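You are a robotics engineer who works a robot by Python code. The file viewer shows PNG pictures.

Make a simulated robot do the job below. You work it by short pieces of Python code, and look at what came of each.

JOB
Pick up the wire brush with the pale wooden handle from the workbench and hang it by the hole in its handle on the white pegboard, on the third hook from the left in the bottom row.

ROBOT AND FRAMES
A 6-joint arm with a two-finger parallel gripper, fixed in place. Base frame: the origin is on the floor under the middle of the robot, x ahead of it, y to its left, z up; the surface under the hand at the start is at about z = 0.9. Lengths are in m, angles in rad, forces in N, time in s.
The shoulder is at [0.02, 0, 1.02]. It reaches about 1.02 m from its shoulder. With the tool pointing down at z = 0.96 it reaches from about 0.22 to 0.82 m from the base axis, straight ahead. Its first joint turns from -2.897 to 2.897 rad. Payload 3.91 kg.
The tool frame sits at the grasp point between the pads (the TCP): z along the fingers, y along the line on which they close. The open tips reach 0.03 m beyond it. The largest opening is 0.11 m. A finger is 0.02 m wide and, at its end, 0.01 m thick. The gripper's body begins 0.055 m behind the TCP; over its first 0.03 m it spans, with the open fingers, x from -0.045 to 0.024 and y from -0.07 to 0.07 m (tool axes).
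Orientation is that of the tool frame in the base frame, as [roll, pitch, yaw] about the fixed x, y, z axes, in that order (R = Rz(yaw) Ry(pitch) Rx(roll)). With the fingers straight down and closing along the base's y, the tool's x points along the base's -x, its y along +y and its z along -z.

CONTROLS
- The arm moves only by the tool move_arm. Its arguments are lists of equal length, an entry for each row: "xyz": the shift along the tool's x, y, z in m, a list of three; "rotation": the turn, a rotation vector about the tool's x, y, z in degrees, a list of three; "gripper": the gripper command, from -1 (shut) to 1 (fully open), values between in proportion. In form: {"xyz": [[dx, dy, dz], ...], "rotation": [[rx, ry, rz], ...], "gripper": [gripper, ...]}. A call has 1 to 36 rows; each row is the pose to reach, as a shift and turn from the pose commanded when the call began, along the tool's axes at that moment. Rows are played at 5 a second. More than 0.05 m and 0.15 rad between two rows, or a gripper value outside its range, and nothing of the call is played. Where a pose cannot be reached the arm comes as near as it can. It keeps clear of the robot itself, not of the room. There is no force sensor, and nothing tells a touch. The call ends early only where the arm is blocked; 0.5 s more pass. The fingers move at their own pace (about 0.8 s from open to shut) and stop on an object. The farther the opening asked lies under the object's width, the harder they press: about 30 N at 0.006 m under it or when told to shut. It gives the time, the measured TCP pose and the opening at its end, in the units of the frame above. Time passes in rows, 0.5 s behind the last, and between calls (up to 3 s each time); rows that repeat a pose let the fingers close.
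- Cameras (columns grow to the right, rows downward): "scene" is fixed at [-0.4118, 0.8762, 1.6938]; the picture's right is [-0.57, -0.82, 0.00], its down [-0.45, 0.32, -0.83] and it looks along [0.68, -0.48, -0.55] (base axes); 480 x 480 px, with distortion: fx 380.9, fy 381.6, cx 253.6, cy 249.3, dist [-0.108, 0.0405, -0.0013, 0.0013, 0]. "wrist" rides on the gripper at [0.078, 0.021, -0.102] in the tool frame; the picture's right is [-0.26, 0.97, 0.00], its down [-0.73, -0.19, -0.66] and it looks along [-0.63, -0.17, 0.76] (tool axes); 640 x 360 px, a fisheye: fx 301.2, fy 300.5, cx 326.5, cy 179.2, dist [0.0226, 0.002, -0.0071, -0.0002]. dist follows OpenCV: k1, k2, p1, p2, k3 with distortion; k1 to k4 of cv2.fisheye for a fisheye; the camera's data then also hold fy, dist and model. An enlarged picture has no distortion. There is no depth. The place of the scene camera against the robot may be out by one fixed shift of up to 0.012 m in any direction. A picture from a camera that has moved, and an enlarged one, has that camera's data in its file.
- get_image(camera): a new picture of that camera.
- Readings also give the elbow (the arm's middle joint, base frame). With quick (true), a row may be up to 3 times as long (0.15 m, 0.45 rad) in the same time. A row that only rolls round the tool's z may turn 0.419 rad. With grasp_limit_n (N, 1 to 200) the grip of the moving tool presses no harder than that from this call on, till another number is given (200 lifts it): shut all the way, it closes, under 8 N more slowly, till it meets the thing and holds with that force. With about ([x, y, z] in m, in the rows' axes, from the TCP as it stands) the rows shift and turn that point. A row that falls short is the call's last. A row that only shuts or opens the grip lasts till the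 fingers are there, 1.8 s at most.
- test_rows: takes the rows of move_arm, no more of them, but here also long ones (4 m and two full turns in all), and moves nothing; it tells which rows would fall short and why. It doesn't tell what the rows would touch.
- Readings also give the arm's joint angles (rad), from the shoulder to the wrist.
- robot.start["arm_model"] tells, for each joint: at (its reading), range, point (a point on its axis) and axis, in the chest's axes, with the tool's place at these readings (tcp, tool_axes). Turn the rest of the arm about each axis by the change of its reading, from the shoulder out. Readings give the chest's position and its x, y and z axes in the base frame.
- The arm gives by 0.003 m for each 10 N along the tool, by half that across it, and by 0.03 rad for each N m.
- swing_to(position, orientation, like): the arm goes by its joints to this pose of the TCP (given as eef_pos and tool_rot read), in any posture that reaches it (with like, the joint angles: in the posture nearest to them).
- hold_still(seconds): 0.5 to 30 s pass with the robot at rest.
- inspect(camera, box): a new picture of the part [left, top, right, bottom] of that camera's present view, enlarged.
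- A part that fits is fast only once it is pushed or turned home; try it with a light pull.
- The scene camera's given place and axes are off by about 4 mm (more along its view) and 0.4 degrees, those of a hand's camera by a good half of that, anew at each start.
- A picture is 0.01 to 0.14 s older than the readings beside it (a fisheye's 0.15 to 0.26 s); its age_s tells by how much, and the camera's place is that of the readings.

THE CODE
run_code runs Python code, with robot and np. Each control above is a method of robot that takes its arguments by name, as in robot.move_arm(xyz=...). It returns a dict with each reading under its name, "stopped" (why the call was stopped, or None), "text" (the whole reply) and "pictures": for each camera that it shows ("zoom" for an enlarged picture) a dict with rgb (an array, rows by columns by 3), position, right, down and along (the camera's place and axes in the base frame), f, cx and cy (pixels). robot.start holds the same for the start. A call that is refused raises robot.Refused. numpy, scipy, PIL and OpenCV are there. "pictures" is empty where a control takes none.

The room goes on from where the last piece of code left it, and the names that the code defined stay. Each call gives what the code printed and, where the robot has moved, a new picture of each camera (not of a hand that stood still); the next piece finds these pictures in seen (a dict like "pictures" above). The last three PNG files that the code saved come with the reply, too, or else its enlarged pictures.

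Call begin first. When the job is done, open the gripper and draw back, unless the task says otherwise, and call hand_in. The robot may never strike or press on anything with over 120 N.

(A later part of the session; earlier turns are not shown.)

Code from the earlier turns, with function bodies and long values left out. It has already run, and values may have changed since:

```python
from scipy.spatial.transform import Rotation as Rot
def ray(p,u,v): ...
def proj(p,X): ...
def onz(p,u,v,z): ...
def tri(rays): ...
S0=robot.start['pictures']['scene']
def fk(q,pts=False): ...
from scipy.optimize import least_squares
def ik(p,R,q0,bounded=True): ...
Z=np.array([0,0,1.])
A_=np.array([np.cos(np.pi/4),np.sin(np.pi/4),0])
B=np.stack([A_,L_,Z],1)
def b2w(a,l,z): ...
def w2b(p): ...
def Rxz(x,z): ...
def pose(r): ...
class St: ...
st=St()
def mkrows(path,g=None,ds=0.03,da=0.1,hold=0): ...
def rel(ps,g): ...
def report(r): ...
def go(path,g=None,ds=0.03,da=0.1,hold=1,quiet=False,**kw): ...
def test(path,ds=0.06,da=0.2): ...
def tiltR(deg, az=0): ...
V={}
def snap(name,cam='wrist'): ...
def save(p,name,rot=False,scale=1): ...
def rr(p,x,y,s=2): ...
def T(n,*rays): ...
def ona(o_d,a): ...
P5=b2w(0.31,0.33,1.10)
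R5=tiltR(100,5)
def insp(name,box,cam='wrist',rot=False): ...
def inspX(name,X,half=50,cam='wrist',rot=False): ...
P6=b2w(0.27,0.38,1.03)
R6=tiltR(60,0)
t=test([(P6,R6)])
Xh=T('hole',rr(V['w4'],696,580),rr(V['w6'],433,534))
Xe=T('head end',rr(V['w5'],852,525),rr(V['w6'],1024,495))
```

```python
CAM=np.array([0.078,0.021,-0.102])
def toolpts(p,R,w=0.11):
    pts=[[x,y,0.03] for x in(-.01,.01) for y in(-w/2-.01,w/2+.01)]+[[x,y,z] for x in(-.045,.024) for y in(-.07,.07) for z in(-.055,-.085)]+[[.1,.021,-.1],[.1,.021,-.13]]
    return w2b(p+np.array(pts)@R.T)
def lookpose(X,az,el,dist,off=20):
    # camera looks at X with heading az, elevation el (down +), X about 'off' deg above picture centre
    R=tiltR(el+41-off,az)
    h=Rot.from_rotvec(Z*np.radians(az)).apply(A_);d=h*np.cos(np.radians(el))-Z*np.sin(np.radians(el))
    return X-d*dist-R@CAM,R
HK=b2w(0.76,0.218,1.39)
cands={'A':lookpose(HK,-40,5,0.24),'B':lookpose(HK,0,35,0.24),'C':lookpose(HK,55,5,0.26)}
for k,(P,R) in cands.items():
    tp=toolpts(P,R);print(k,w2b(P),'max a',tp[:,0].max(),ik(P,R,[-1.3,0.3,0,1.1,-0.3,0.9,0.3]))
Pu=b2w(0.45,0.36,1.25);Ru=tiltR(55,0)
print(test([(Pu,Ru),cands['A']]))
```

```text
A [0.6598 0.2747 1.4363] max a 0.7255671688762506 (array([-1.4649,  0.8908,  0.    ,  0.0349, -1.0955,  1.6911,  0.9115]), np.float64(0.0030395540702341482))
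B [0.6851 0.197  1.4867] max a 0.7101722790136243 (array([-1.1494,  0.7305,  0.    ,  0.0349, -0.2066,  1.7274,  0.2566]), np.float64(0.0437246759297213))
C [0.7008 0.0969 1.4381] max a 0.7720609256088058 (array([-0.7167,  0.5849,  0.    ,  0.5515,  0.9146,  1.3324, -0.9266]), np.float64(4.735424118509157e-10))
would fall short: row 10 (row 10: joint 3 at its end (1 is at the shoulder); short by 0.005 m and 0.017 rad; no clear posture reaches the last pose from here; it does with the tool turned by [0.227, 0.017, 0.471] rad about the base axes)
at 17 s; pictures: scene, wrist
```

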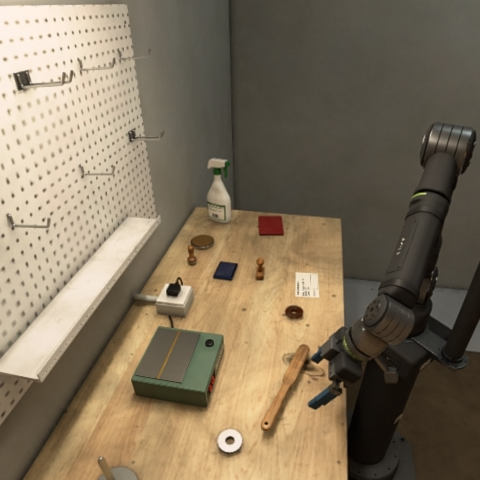

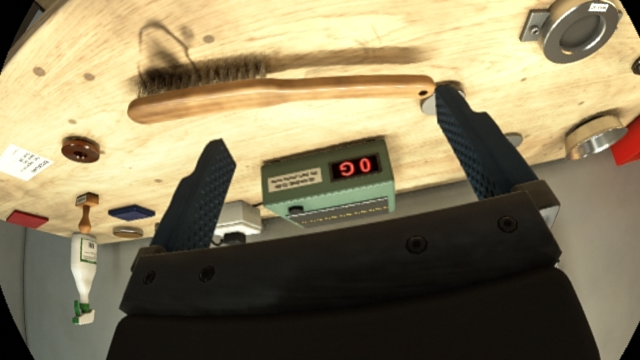

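```python
cands={'A':lookpose(HK,-38,-3,0.25),'B':lookpose(HK,0,15,0.26),'C':lookpose(HK,55,0,0.27)}
for k,(P,R) in cands.items():
    tp=toolpts(P,R);print(k,w2b(P),'max a',tp[:,0].max(),ik(P,R,[-1.3,0.3,0,1.1,-0.3,0.9,0.3]))
def safe_go(path,**kw):
    t=test(path)
    if 'every row' not in t: print(t); raise RuntimeError('unreachable')
    return go(path,**kw)
safe_go([(Pu,Ru),cands['A']],hold=3)
inspX('hA',HK,50,rot=True)
save(V['hA_full'],'hA_full',True,2)
```

```text
A [0.6458 0.2806 1.4196] max a 0.7107116133373901 (array([-1.5002,  0.7123,  0.    ,  0.4655, -1.2072,  1.5207,  1.1381]), np.float64(1.8039319927618178e-10))
B [0.6372 0.197  1.4604] max a 0.667374630624073 (array([-1.2181,  0.4026,  0.    ,  0.6755, -0.3736,  1.1928,  0.4088]), np.float64(9.485309779021718e-13))
C [0.693  0.0857 1.4263] max a 0.7643532870957126 (array([-0.6856,  0.5225,  0.    ,  0.7194,  1.0322,  1.2489, -1.0556]), np.float64(4.861879341241637e-08))
t 21.5 bench pos [0.6451 0.2825 1.4176] err mm [-0.6817  1.8964 -1.9787] rot err deg [-0.098  -0.023   0.4012] grip 0.11 q [-1.503, 0.712, 0.0, 0.469, -1.206, 1.517, 1.14] stopped None
at 22 s; pictures: scene, wrist, hA.png, hA_full.png
```

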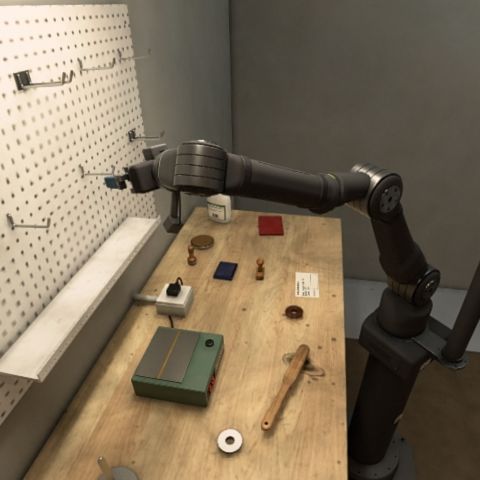

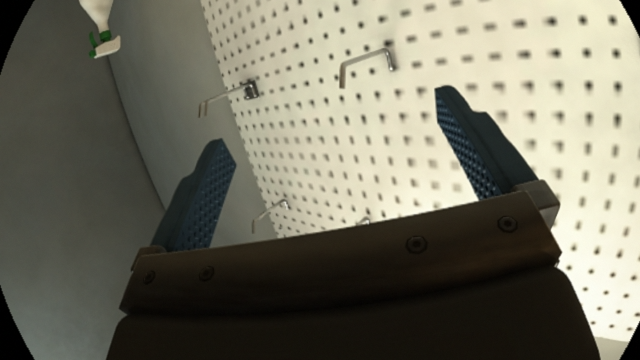

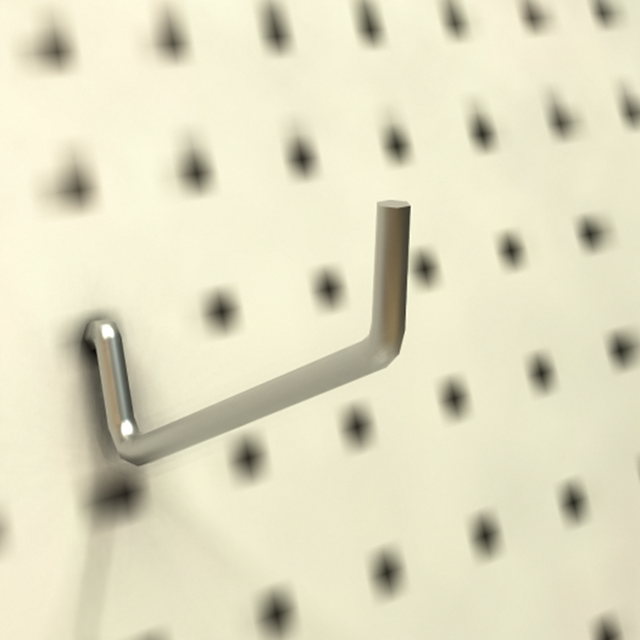

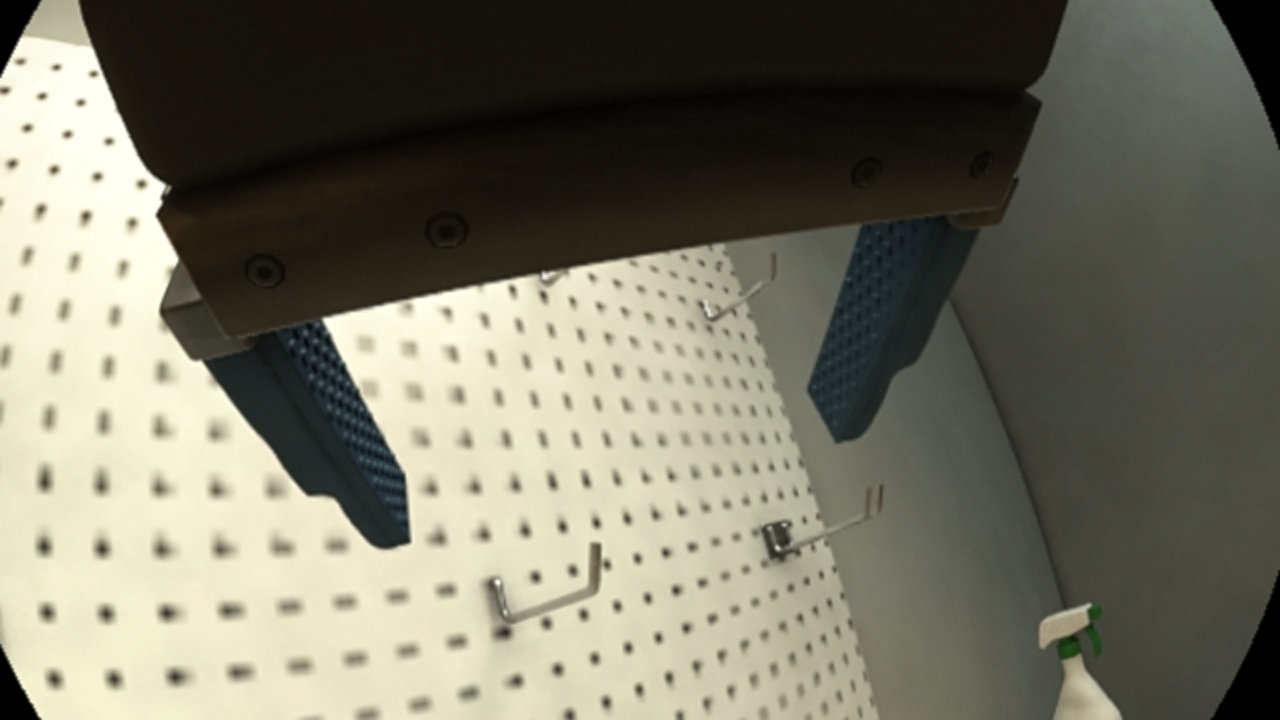

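```python
RD={'A':st.last}
safe_go([cands['B']],hold=3);RD['B']=st.last
inspX('hB',HK,50,rot=True)
safe_go([(b2w(0.64,0.11,1.43),cands['C'][1]),cands['C']],hold=3);RD['C']=st.last
inspX('hC',HK,55,rot=True)
save(V['hC_full'],'hC_full',True,2)
```

```text
t 23.8 bench pos [0.6385 0.1987 1.4611] err mm [1.2912 1.697  0.6578] rot err deg [-0.019  -0.2592  0.3847] grip 0.11 q [-1.22, 0.403, 0.0, 0.677, -0.372, 1.185, 0.407] stopped None
t 26.9 bench pos [0.6915 0.0887 1.4257] err mm [-1.5088  3.0566 -0.5657] rot err deg [-0.3135 -0.1246  0.2625] grip 0.11 q [-0.689, 0.52, 0.0, 0.721, 1.03, 1.248, -1.059] stopped None
at 27 s; pictures: scene, wrist, hB.png, hC.png, hC_full.png
```

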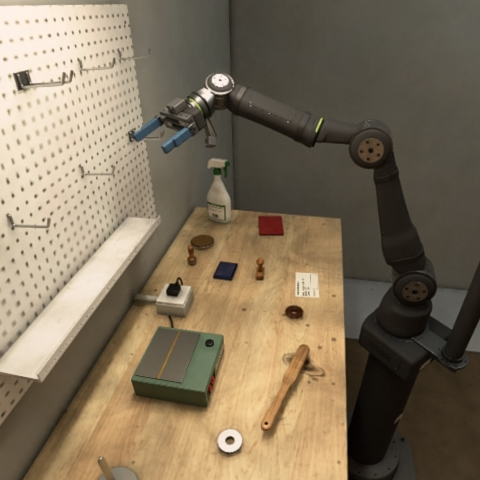

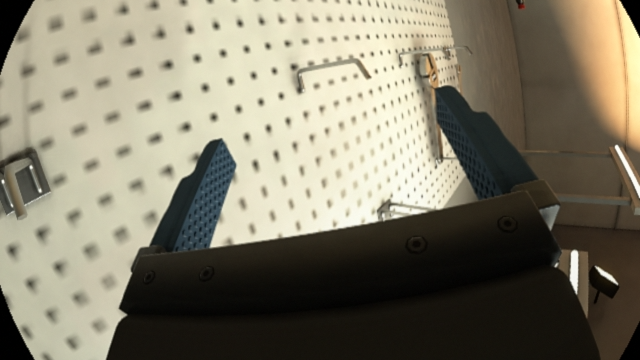

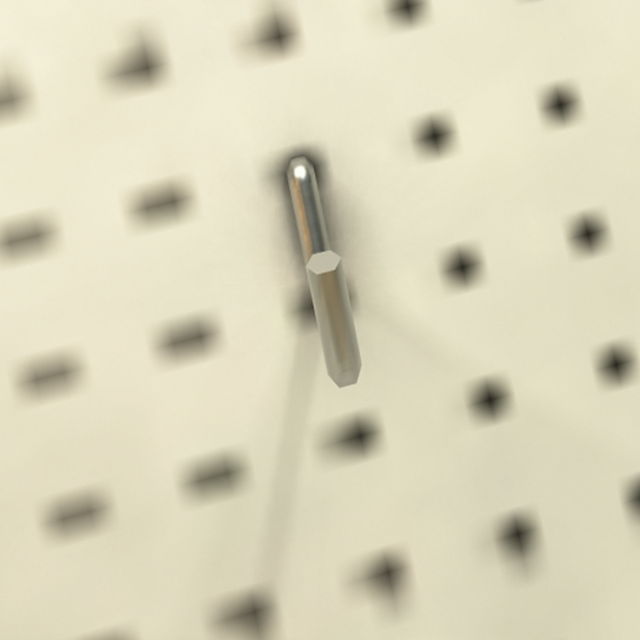

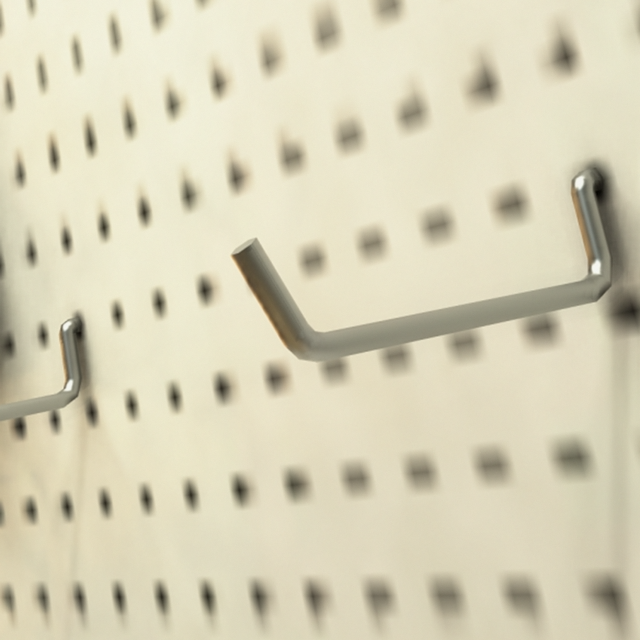

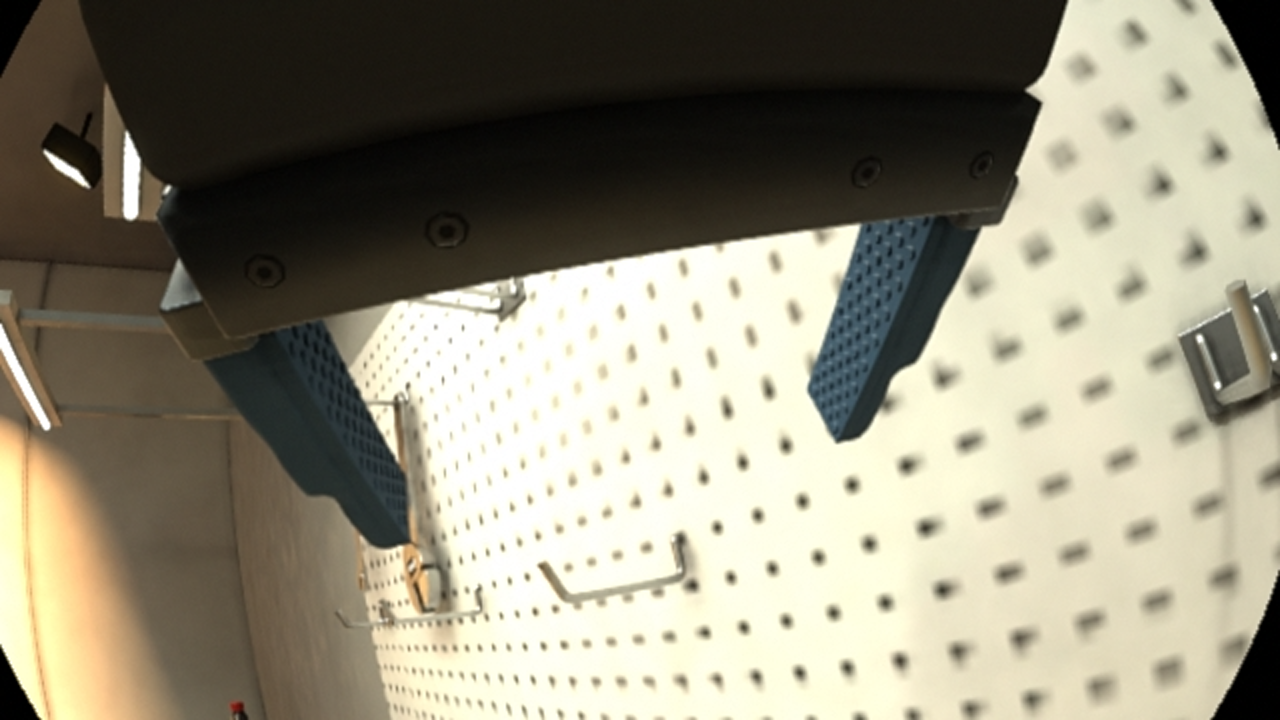

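```python
def rz(n,x,y):
    p=V[n];H,W=p['rgb'].shape[:2]; return ray(p,W-1-x,H-1-y)
tip=T('tip',rz('hA',393.5,204),rz('hB',324,262),rz('hC',245,247))
bend=T('bend',rz('hA',386,351),rz('hB',345,371),rz('hC',307,348))
root=T('root',rz('hA',130,450),rz('hC',601,287))
top=T('top',rz('hA',103,331),rz('hB',300,170),rz('hC',586,182))
d=w2b(tip-bend);print('tip len',np.linalg.norm(d),'ang',np.degrees(np.arctan2(d[2],-d[0])))
d=w2b(bend-root);print('shank',np.linalg.norm(d),'rise',np.degrees(np.arctan2(d[2],-d[0])),'yaw',np.degrees(np.arctan2(-d[1],-d[0])))
def width(n,p1,p2,X):
    o,d1=rz(n,*p1);o,d2=rz(n,*p2);return np.linalg.norm(d1-d2)*np.linalg.norm(X-o)
print('wire',width('hB',(307,265),(341,259),tip),width('hA',(377,204),(410,206),tip),width('hC',(232,256),(258,239),tip))
print('hole',width('z6a',(193,286),(258,270),Xh))
# board holes for plane
T('b1',rz('hA',222,311),rz('hB',434,135))
T('b2',rz('hA',329,289),rz('hB',560,104))
T('b3',rz('hA',248,459),rz('hB',461,267))
T('b4',rz('hB',160,203),rz('hC',511,204))
T('b5',rz('hB',352,437),rz('hA',140,645))
for k in 'ABC':
    p,R=fk(RD[k]['joint angles']);pm,Rm=pose(RD[k]);print(k,w2b(p-pm)*1e3,np.degrees(Rot.from_matrix(R@Rm.T).as_rotvec()), Rm.T@(V['h'+k]['position']-pm),Rm.T@V['h'+k]['along'])
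```

```text
tip [0.7438 0.2177 1.3991] [0.4536 0.4614 0.7056]
bend [0.752  0.2178 1.3813] [0.8395 0.3784 0.8369]
root [0.8216 0.2174 1.3775] [0.3455 0.3455]
top [0.8246 0.2178 1.3969] [0.6159 0.7674 0.7716]
tip len 0.019632655545966753 ang 65.08585372131022
shank 0.06964533375456614 rise 3.1351465135076246 yaw -0.33316068883661654
wire 0.004744569523399066 0.0046117777220719205 0.004887575998430032
hole 0.00836243152390258
b1 [0.8259 0.1923 1.3962] [0.4197 0.4197]
b2 [0.8263 0.1672 1.3961] [0.3309 0.3309]
b3 [0.8258 0.1925 1.3712] [0.3847 0.3847]
b4 [0.8284 0.2449 1.3968] [0.6178 0.6178]
b5 [0.8236 0.2193 1.3483] [0.8547 0.8547]
A [0.4356 0.5121 0.8543] [ 0.0539  0.0907 -0.0667] [ 0.0772  0.0213 -0.1016] [-0.6314 -0.168   0.757 ]
B [-0.7015  0.5192 -0.6209] [ 0.0594  0.0367 -0.0291] [ 0.0796  0.0218 -0.1018] [-0.6341 -0.1692  0.7545]
C [ 0.4176 -0.9212  1.2412] [ 0.1375  0.0013 -0.0762] [ 0.0764  0.0204 -0.1019] [-0.6345 -0.1689  0.7543]
at 27 s; pictures: none, as the robot has not moved
```

```python
SH=b2w(0.77,0.06,1.19)
cD=lookpose(SH,45,25,0.27);cE=lookpose(SH,-20,25,0.30)
for P,R in (cD,cE): print(w2b(P),toolpts(P,R)[:,0].max())
safe_go([(b2w(0.62,0.07,1.42),cands['C'][1]),(b2w(0.62,-0.03,1.28),cD[1]),cD],hold=3)
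inspX('sD',SH,70,rot=True)
safe_go([(b2w(0.60,0.0,1.28),cD[1]),cE],hold=3)
inspX('sE',SH,70,rot=True)
```

```text
[ 0.7016 -0.0381  1.2849] 0.7673792535525631
[0.6266 0.0898 1.2976] 0.6752030205083273
t 30.0 bench pos [ 0.7025 -0.0371  1.2853] err mm [0.9157 0.9805 0.3824] rot err deg [-0.1428 -0.067   0.3038] grip 0.11 q [-0.578, 0.572, 0.0, 0.815, 0.642, 1.325, -1.018] stopped None
t 33.9 bench pos [0.6281 0.0914 1.2974] err mm [ 1.4231  1.5232 -0.1962] rot err deg [ 0.1759 -0.1896  0.0659] grip 0.11 q [-1.094, 0.318, 0.0, 1.136, -0.499, 1.087, 0.756] stopped None
at 34 s; pictures: scene, wrist, sD.png, sE.png
```

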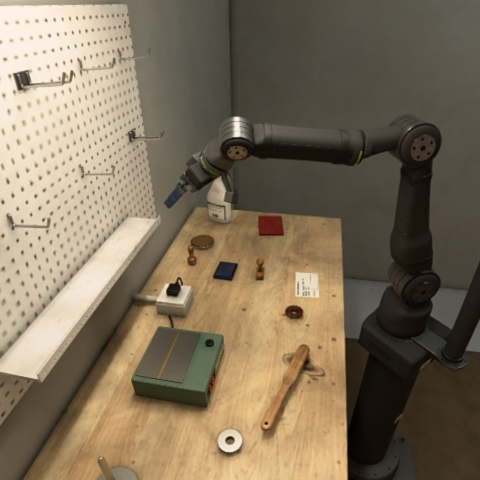

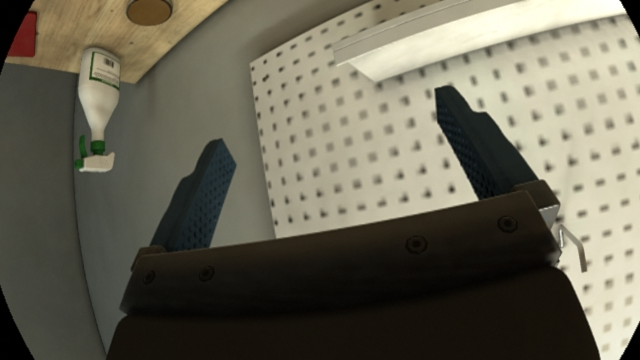

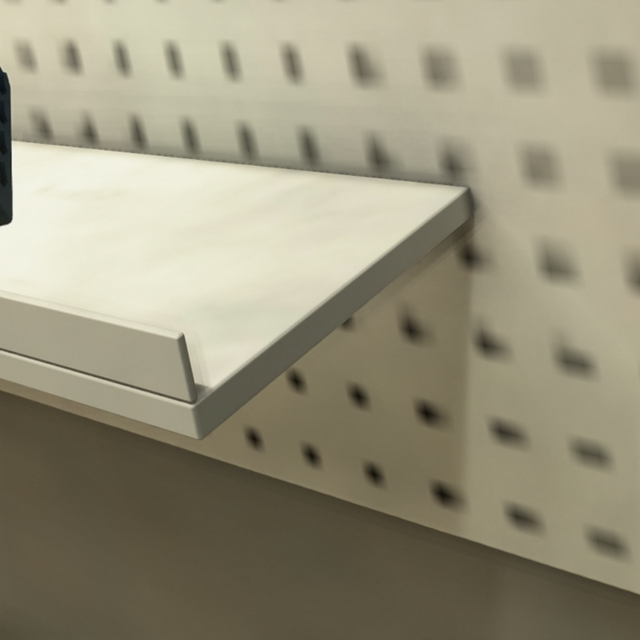

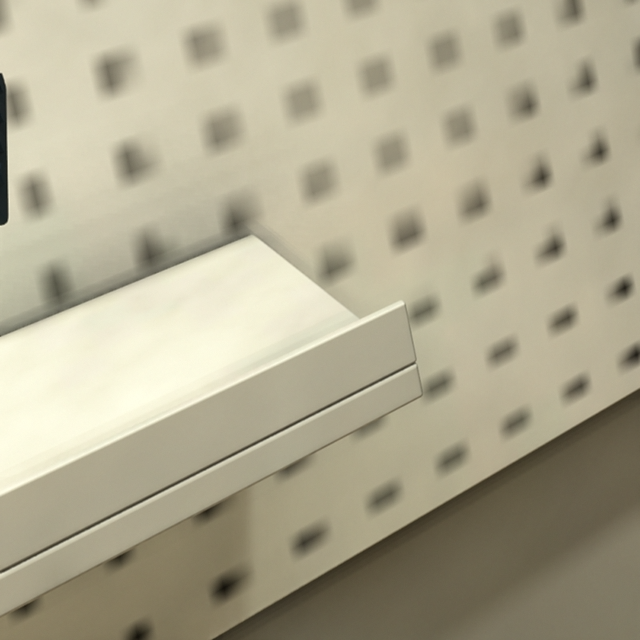

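```python
T('lip top',rz('sD',179,337),rz('sE',404,303))
T('lip bottom',rz('sD',198,438),rz('sE',422,397))
T('back',rz('sD',468,187),rz('sE',254,235))
T('lip top left',rz('z1',138,297) if 'z1' in V else rr(V['w3'],549,547),ray(S0,38,376))
ona(rr(V['w3'],549,547),0.745)
print(ona(rr(V['w3'],549,547),0.745))
def brushR(n,eh):
    # brush frame: x = -eh (towards hole end), z = -n (into the back), y = z cross x
    return Rxz(-eh,-n)
def Ry(d): return Rot.from_rotvec([0,np.radians(d),0]).as_matrix()
for phi in (20,25,30):
  d=0.05;z0=0.01
  ht=np.array([d*np.cos(np.radians(phi)),0,z0+d*np.sin(np.radians(phi))])
  q=[-1.2,0.5,0,0.6,-0.3,1.2,-2.8]
  for beta,off in [(65,0.03),(65,0),(50,-.02),(35,-.02),(20,-.02),(10,-.02)]:
    b=np.radians(beta);n=B@[-np.cos(b),0,np.sin(b)];eh=B@[-np.sin(b),0,-np.cos(b)]
    R=brushR(n,eh)@Ry(phi);H=tip+off*B@[-np.cos(np.radians(65)),0,np.sin(np.radians(65))]
    q,e=ik(H-R@ht,R,q);print(phi,beta,w2b(H-R@ht),q,round(e,4))
```

```text
lip top [0.7279 0.0615 1.2001] [0.0746 0.0746]
lip bottom [0.7275 0.0619 1.1792] [0.3313 0.3313]
back [0.8252 0.0613 1.1863] [0.5247 0.5247]
lip top left [0.7391 0.601  1.1959] [1.2379 1.2379]
[0.745  0.6036 1.1924]
20 65 [0.6787 0.2177 1.4122] [-1.2052  0.5811  0.      0.478  -0.2996  1.3522 -2.769 ] 0.0
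20 65 [0.6914 0.2177 1.3851] [-1.1963  0.5815  0.      0.5511 -0.2992  1.2798 -2.7545] 0.0
20 50 [0.7053 0.2177 1.3539] [-1.2096  0.4749  0.      0.8982 -0.5046  0.8288 -2.5623] 0.0
20 35 [0.7139 0.2177 1.3426] [-1.2184  0.4404  0.      1.0979 -0.9544  0.5197 -2.1363] 0.0
20 20 [0.7251 0.2177 1.334 ] [-1.2153  0.4673  0.      1.2155 -1.8099  0.4433 -1.3071] 0.0
20 10 [0.7337 0.2177 1.33  ] [-1.2067  0.514   0.      1.2498 -2.276   0.5571 -0.8616] 0.0
25 65 [0.6781 0.2177 1.4116] [-1.2144  0.5212  0.      0.607  -0.3477  1.2088 -2.7279] 0.0
25 65 [0.6908 0.2177 1.3844] [-1.2052  0.528   0.      0.6687 -0.3504  1.1415 -2.7112] 0.0
25 50 [0.7049 0.2177 1.3531] [-1.216   0.4495  0.      0.9755 -0.613   0.7174 -2.4625] 0.0
25 35 [0.7137 0.2177 1.3418] [-1.2216  0.4343  0.      1.1521 -1.2043  0.4618 -1.895 ] 0.0
25 20 [0.7252 0.2177 1.3331] [-1.2147  0.4784  0.      1.2475 -2.07    0.4917 -1.0566] 0.0
25 10 [0.7339 0.2177 1.3292] [-1.2038  0.535   0.      1.2663 -2.4284  0.6432 -0.72  ] 0.0
30 65 [0.6776 0.2177 1.4109] [-1.2231  0.4729  0.      0.7168 -0.4057  1.0754 -2.6779] 0.0
30 65 [0.6903 0.2177 1.3837] [-1.2135  0.4843  0.      0.7708 -0.4127  1.0118 -2.6574] 0.0
30 50 [0.7045 0.2177 1.3523] [-1.2215  0.4306  0.      1.0449 -0.7552  0.6174 -2.3289] 0.0
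30 35 [0.7136 0.2177 1.3409] [-1.2235  0.4341  0.      1.1991 -1.4983  0.4374 -1.61  ] 0.0
30 20 [0.7253 0.2177 1.3323] [-1.2128  0.4947  0.      1.272  -2.2722  0.5637 -0.8647] 0.0
30 10 [0.7342 0.2177 1.3283] [-1.1998  0.5604  0.      1.2751 -2.5434  0.7365 -0.6168] 0.0
at 34 s; pictures: none, as the robot has not moved
```

```python
u=w2b(Xh-Xe);hd=np.degrees(np.arctan2(u[1],u[0]));print('heading',hd)
PHI=22
Rg=tiltR(90+PHI,hd-180)
U=B@np.array([np.cos(np.radians(hd)),np.sin(np.radians(hd)),0])
G=Xh-0.05*U;G[2]=0.932
Pg=G-Rg[:,2]*0.010
Ppre=Pg-Rg[:,2]*0.10
print(w2b(Pg),w2b(Ppre),ik(Pg,Rg,[-1.6,0.6,0,1.4,0,1.1,2.7]))
Pm=b2w(0.42,0.33,1.15)
safe_go([(b2w(0.52,0.2,1.25),tiltR(70,-20)),(Pm,tiltR(90,-50)),(Pm,tiltR(90,hd-180)),(Ppre,Rg)],hold=3)
inspX('g1',Xh,45)
```

```text
heading 75.13225863971631
[0.3574 0.4012 0.9413] [0.3478 0.365  1.034 ] (array([-1.5972,  0.4999,  0.    ,  1.7399,  0.3303,  0.5863,  2.3951]), np.float64(8.753415496537406e-15))
t 40.2 bench pos [0.3482 0.3663 1.0338] err mm [ 0.4066  1.2567 -0.1902] rot err deg [-0.1855 -0.2583 -0.1028] grip 0.11 q [-1.56, 0.297, 0.0, 1.737, 0.265, 0.789, 2.449] stopped None
at 40 s; pictures: scene, wrist, g1.png
```

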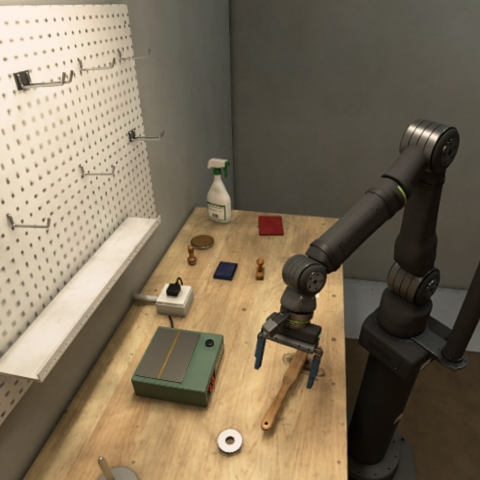

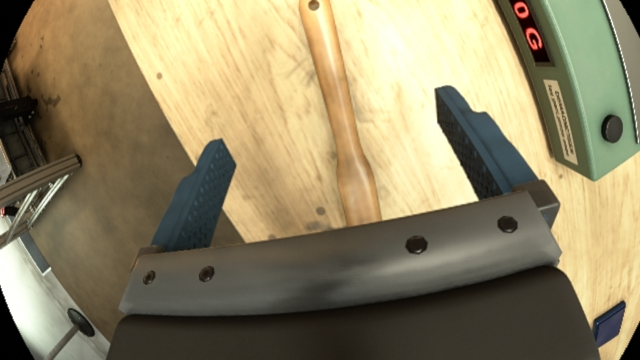

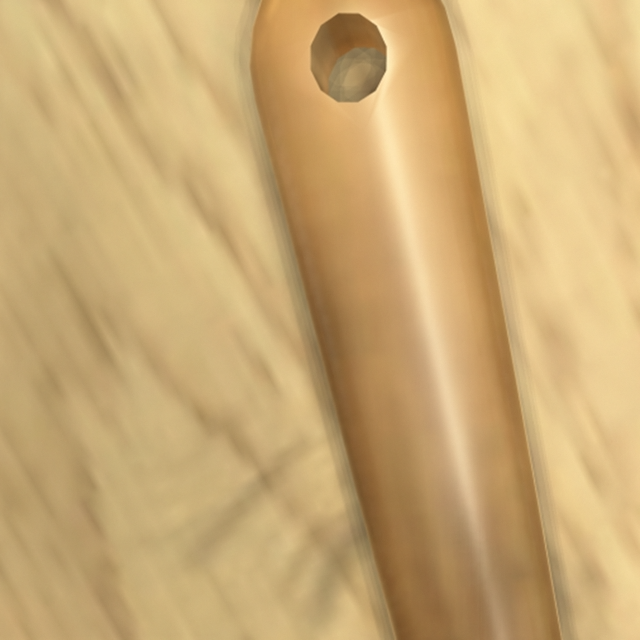

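```python
Wv=np.cross(Z,U)
def campose(X,offs,R): return X+offs-R@CAM,R
Rv=tiltR(90+30,hd-180)
for nm,offs in [('g2',Z*0.19+U*0.05),('g3',Z*0.19-U*0.01+Wv*0.05),('g4',Z*0.19-U*0.01-Wv*0.05)]:
    P,R=campose(Xh,offs,Rv);print(w2b(P),toolpts(P,R)[:,2].min())
    safe_go([(P,R)],hold=3);RD[nm]=st.last
    inspX(nm,Xh,30)
```

```text
[0.3595 0.4909 1.003 ] 0.9720522327755601
t 42.0 bench pos [0.3607 0.4901 1.0024] err mm [ 1.2338 -0.8006 -0.633 ] rot err deg [-0.0001  0.1332  0.0339] grip 0.11 q [-1.686, 0.515, 0.0, 1.56, 0.36, 0.613, 2.482] stopped None
[0.2957 0.4457 1.003 ] 0.9720522327755601
t 43.3 bench pos [0.2976 0.4454 1.0006] err mm [ 1.8813 -0.3279 -2.433 ] rot err deg [-0.0001  0.1332  0.0339] grip 0.11 q [-1.737, 0.37, 0.0, 1.778, 0.361, 0.529, 2.51] stopped None
[0.3924 0.4201 1.003 ] 0.9720522327755601
t 44.8 bench pos [0.3929 0.4198 1.0025] err mm [ 0.5472 -0.2663 -0.533 ] rot err deg [-0.0001  0.1332  0.0339] grip 0.11 q [-1.545, 0.457, 0.0, 1.651, 0.464, 0.634, 2.267] stopped None
at 45 s; pictures: scene, wrist, g2.png, g3.png, g4.png
```

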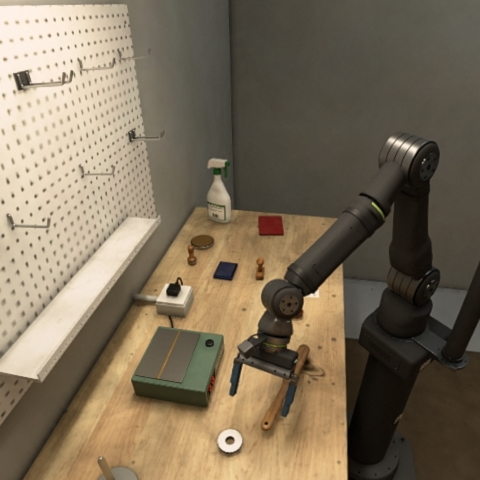

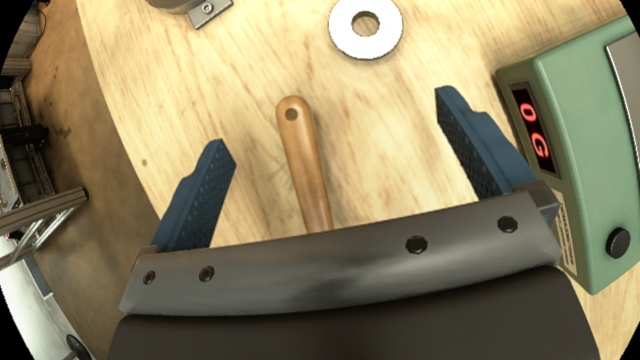

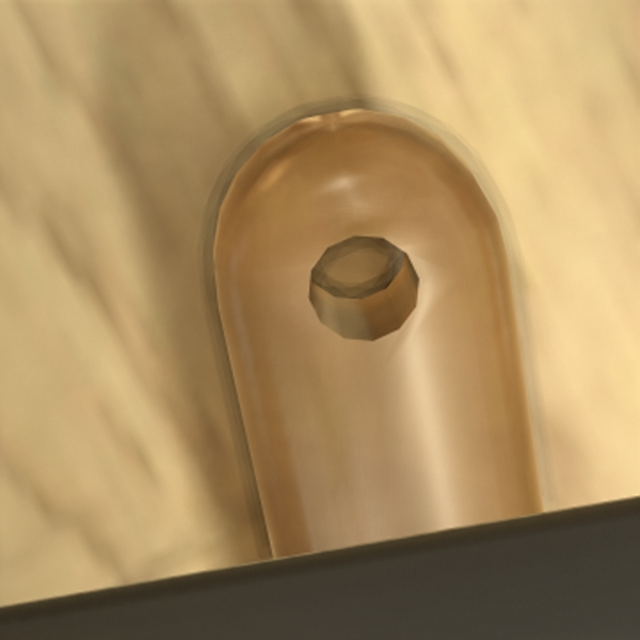

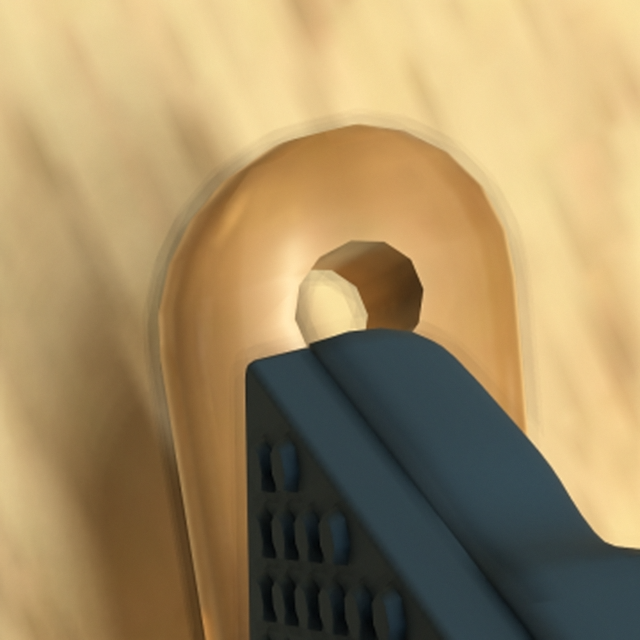

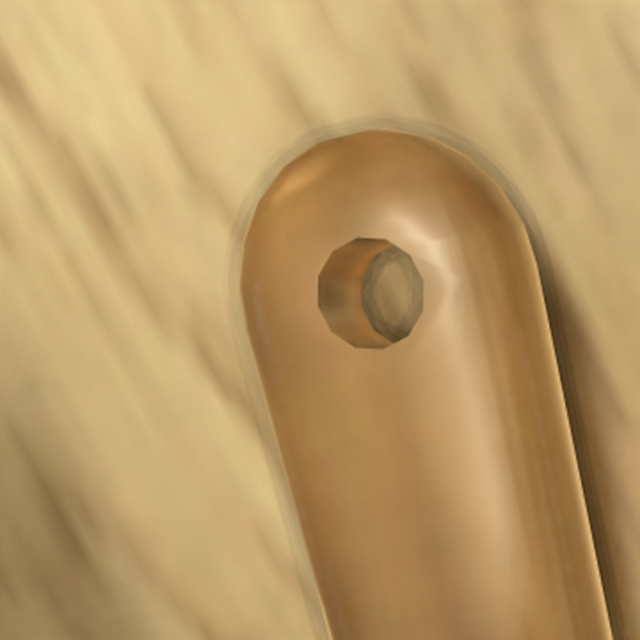

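```python
rim={'g2':([(357,236),(385,239),(408,256),(419,281),(416,308),(398,331),(371,340),(343,336),(320,320),(309,295),(312,268),(330,246)],[(333,294),(359,298),(385,289),(401,268),(312,278)]),
 'g4':([(358,238),(386,239),(411,255),(423,281),(422,311),(407,336),(382,349),(355,347),(331,331),(318,304),(319,275),(334,250)],[(372,256),(361,283),(363,311),(375,333),(396,342)]),
 'g3':([(358,240),(386,242),(410,260),(423,288),(421,315),(331,252)],[(333,270),(356,286),(368,312)]),
 'g1':([(337,14),(357,13),(376,25),(386,47),(386,72),(377,92),(360,102),(340,101),(322,89),(311,67),(311,44),(320,24)],[(330,78),(338,58),(352,49),(370,47)])}
def plane_pt(o_d,C,n):
    o,d=o_d;return o+d*((C-o)@n)/(d@n)
def fres(x):
    n=Z+x[3]*U+x[4]*Wv;n/=np.linalg.norm(n);res=[]
    for i,(k,(tp,bt)) in enumerate(rim.items()):
        off=x[7+3*i:10+3*i];C=x[:3]+off
        for pts,CC in ((tp,C),(bt,C-n*x[6])):
            for uv in pts: res.append((np.linalg.norm(plane_pt(ray(V[k],*uv),CC,n)-CC)-x[5])/0.0001)
        res+=list(off/0.001)
    return res
s=least_squares(fres,np.r_[Xh,0,0,0.004,0.014,np.zeros(12)],x_scale=0.001)
print(w2b(s.x[:3]),w2b(Xh),'tilt along/side deg',np.degrees(s.x[3:5]),'dia',2*s.x[5],'t',s.x[6],s.x[7:].reshape(-1,3)*1e3,np.std(s.fun))
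Ht=s.x[:3]
for k,(l_,r_) in {'g1':((250,60),(459,60)),'g2':((214,270),(506,260)),'g4':((241,300),(540,272))}.items():
    a_=onz(V[k],*l_,0.933);b_=onz(V[k],*r_,0.933);print(k,'width',abs((a_-b_)@Wv),'centre off',((a_+b_)/2-Ht)@Wv)
p=V['g1']
for l_,r_ in [((296,280),(506,280)),((340,450),(534,450)),((391,630),(561,630))]:
    a_=onz(p,*l_,0.932);b_=onz(p,*r_,0.932);print('s',((a_+b_)/2-Ht)@U,'width',abs((a_-b_)@Wv),'centre off',((a_+b_)/2-Ht)@Wv)
p=V['g1_full']
for l_,r_ in [((331,130),(356,125)),((338,185),(373,178)),((345,222),(380,216))]:
    a_=onz(p,*l_,0.928);b_=onz(p,*r_,0.928);print('s',((a_+b_)/2-Ht)@U,'width',abs((a_-b_)@Wv),'centre off',((a_+b_)/2-Ht)@Wv)
```

```text
[0.3757 0.4536 0.9413] [0.3712 0.4532 0.9404] tilt along/side deg [-0.4265  0.1212] dia 0.008723949440009976 t 0.013663699882420784 [[ 0.1704  0.6351  0.3286]
 [ 0.1032  0.0065 -0.1865]
 [ 0.1957 -0.2314 -0.333 ]
 [-0.4693 -0.4103  0.1909]] 0.6622730395642107
g1 width 0.023407525831759354 centre off 0.0006922190392751211
g2 width 0.023761398072968704 centre off -0.0005721444033160202
g4 width 0.024924471952108136 centre off 0.00022762125180755623
s -0.021433633290479336 width 0.024492992849257492 centre off 0.0011837189041816448
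s -0.04079765775732212 width 0.023288563058598555 centre off 0.0015146437421996405
s -0.062595928501955 width 0.021057649518240015 centre off 0.0017738336613684908
s -0.09360360059918849 width 0.019720722035278224 centre off 0.002712651482453969
s -0.1388662839503023 width 0.02908434295222893 centre off 0.003274682890788547
s -0.1735087627170048 width 0.030404984082545928 centre off 0.004497282873803113
at 45 s; pictures: none, as the robot has not moved
```

```python
hd=73.9
U=B@np.array([np.cos(np.radians(hd)),np.sin(np.radians(hd)),0]);Wv=np.cross(Z,U)
Hc=b2w(0.3740,0.4535,0.934)
Rg=tiltR(90+PHI,hd-180)
G=Hc-0.05*U;G[2]=0.933
Pg=G-Rg[:,2]*0.010
safe_go([(Pg+Z*0.06,Rg)],g=-0.1,hold=4)
safe_go([(Pg+Z*0.02,Rg),(Pg,Rg)],ds=0.01,hold=3);RD['pre']=st.last
snap('pre');save(V['pre'],'pre',False,2)
inspX('pre_s',G,40,cam='scene')
```

```text
t 46.1 bench pos [0.3591 0.4015 1.002 ] err mm [-0.0266 -0.3667 -0.2718] rot err deg [-0.3816 -0.0894  0.1414] grip 0.0496 q [-1.599, 0.41, 0.0, 1.681, 0.255, 0.726, 2.501] stopped None
t 48.0 bench pos [0.3599 0.4019 0.9411] err mm [ 0.8219  0.0576 -1.1718] rot err deg [-0.3816 -0.0894  0.1414] grip 0.0496 q [-1.599, 0.501, 0.0, 1.733, 0.307, 0.588, 2.435] stopped None
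at 48 s; pictures: scene, wrist, pre.png, pre_s.png
```

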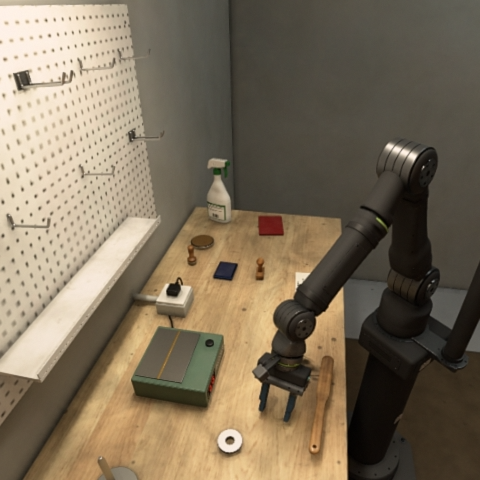

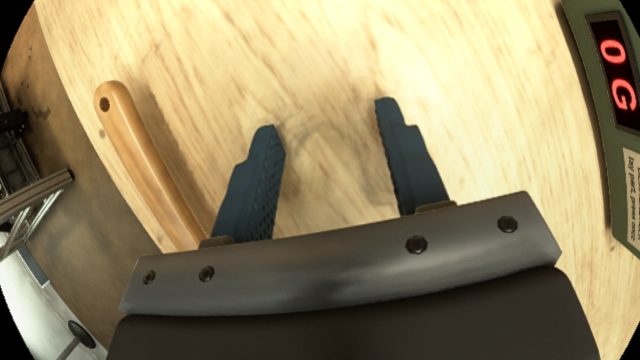

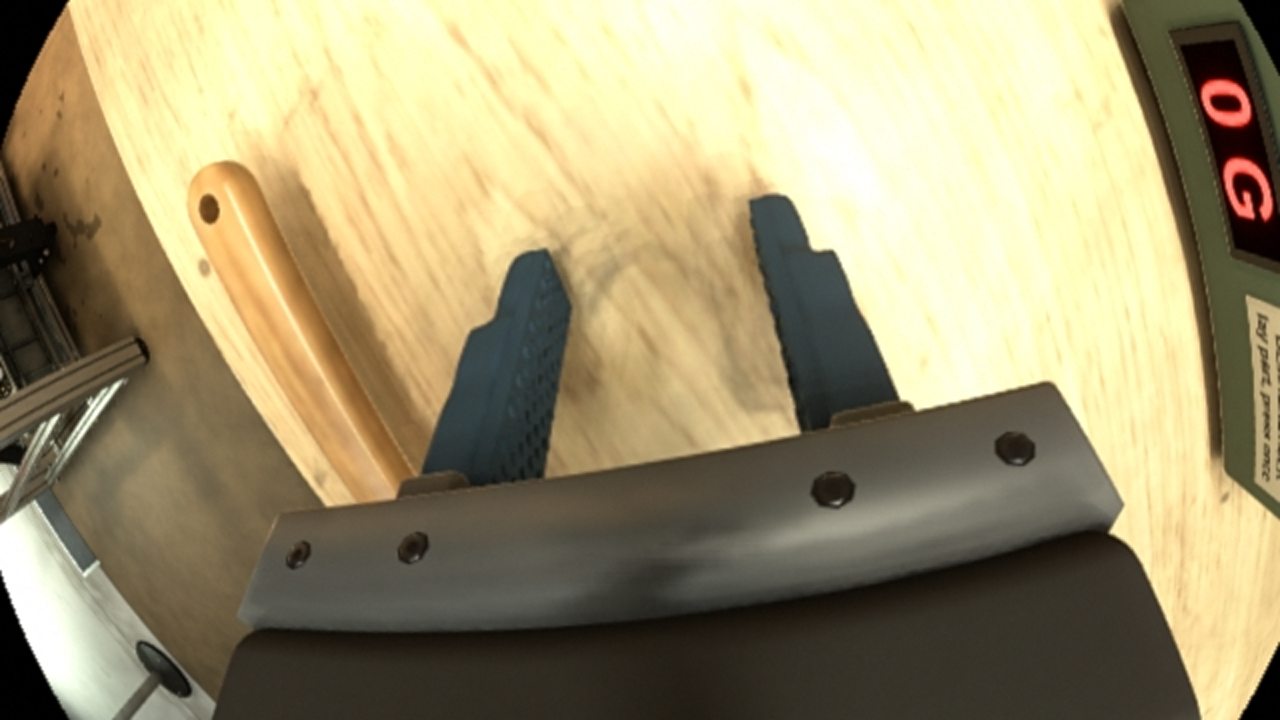

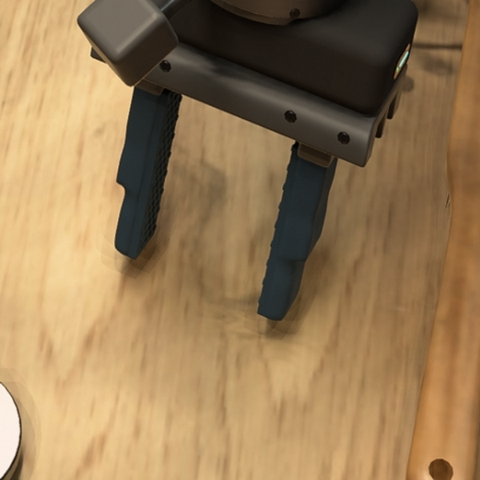

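```python
print(w2b(onz(V['pre'],104.5,104,0.941)))
safe_go([(Pg+Z*0.10,Rg)],ds=0.02,hold=3)
snap('n1');save(V['n1'],'n1',False,2)
insp('n1s',[265,345,375,455],cam='scene')
robot.hold_still(seconds=2)
insp('n2s',[265,345,375,455],cam='scene')
print(np.abs(V['n1s']['rgb'].astype(int)-V['n2s']['rgb']).mean())
```

```text
[0.272  0.4907 0.941 ]
t 49.7 bench pos [0.3576 0.4007 1.0418] err mm [-1.5115 -1.1445 -0.4718] rot err deg [-0.3816 -0.0894  0.1414] grip 0.0496 q [-1.6, 0.358, 0.0, 1.635, 0.23, 0.82, 2.534] stopped None
0.9722019675925926
at 52 s; pictures: scene, wrist, n1.png, n1s.png, n2s.png
```

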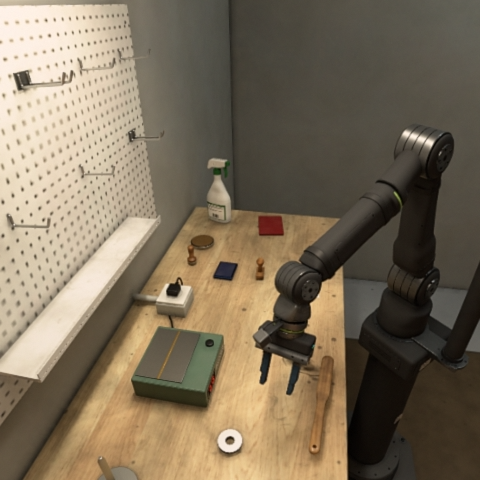

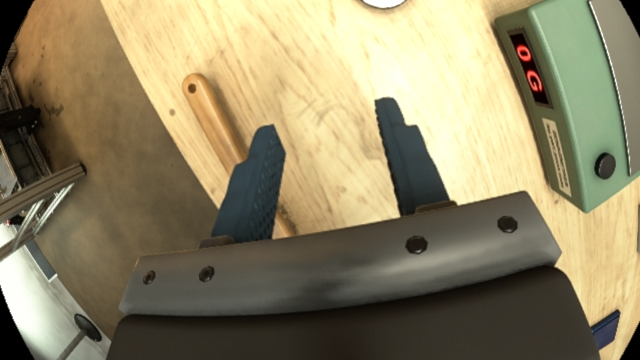

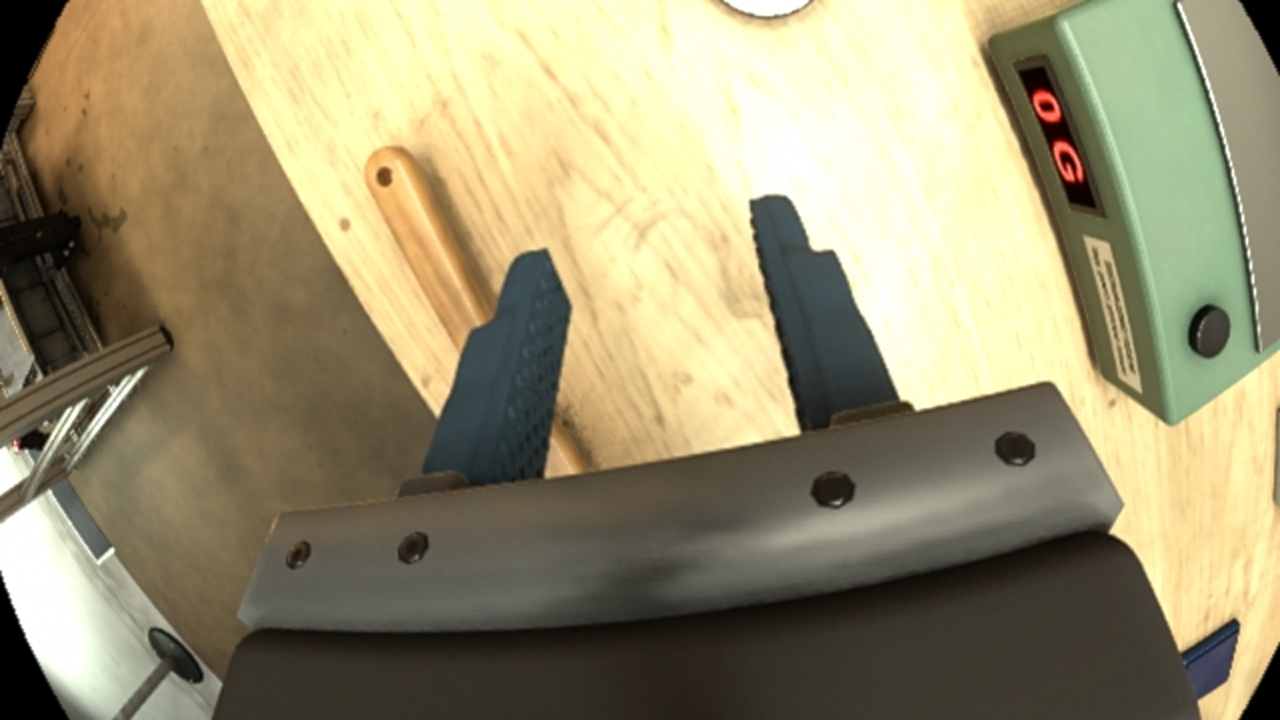

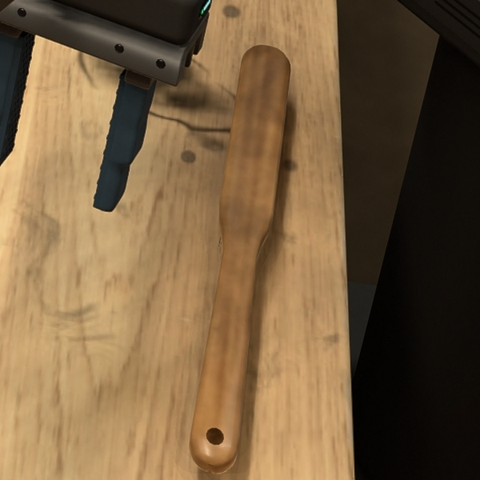

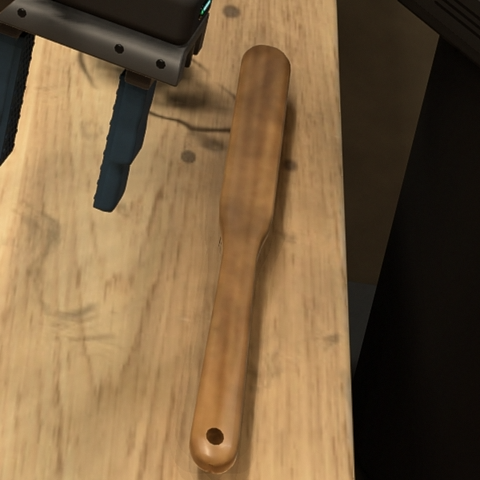

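```python
Xn=T('hole',ray(V['pre'],104.5,104),ray(V['n1'],192,88))
h1=onz(V['n1s'],214.5,436,0.941);h2=onz(V['n1s'],266,50,0.93);u=w2b(h1-h2);hd=np.degrees(np.arctan2(u[1],u[0]));print(w2b(h1),w2b(h2),hd)
U=B@np.array([np.cos(np.radians(hd)),np.sin(np.radians(hd)),0]);Wv=np.cross(Z,U)
Rg=tiltR(90+PHI,hd-180)
G=Xn-0.05*U;G[2]=0.933
Pg=G-Rg[:,2]*0.010
safe_go([(Pg+Z*0.07,Rg)],g=0.1,hold=4)
inspX('n3',Xn,45);save(V['n3_full'],'n3_full',False,2)
```

```text
hole [0.2719 0.4904 0.941 ] [0.3858 0.3858]
[0.2783 0.4883 0.941 ] [0.2562 0.2337 0.93  ] 85.04259241982558
t 53.4 bench pos [0.2681 0.4376 1.0116] err mm [ 0.8547  0.8007 -0.6718] rot err deg [-0.2767  0.1085  0.2247] grip 0.0604 q [-1.773, 0.353, 0.0, 1.733, 0.271, 0.738, 2.47] stopped None
at 53 s; pictures: scene, wrist, n3.png, n3_full.png
```

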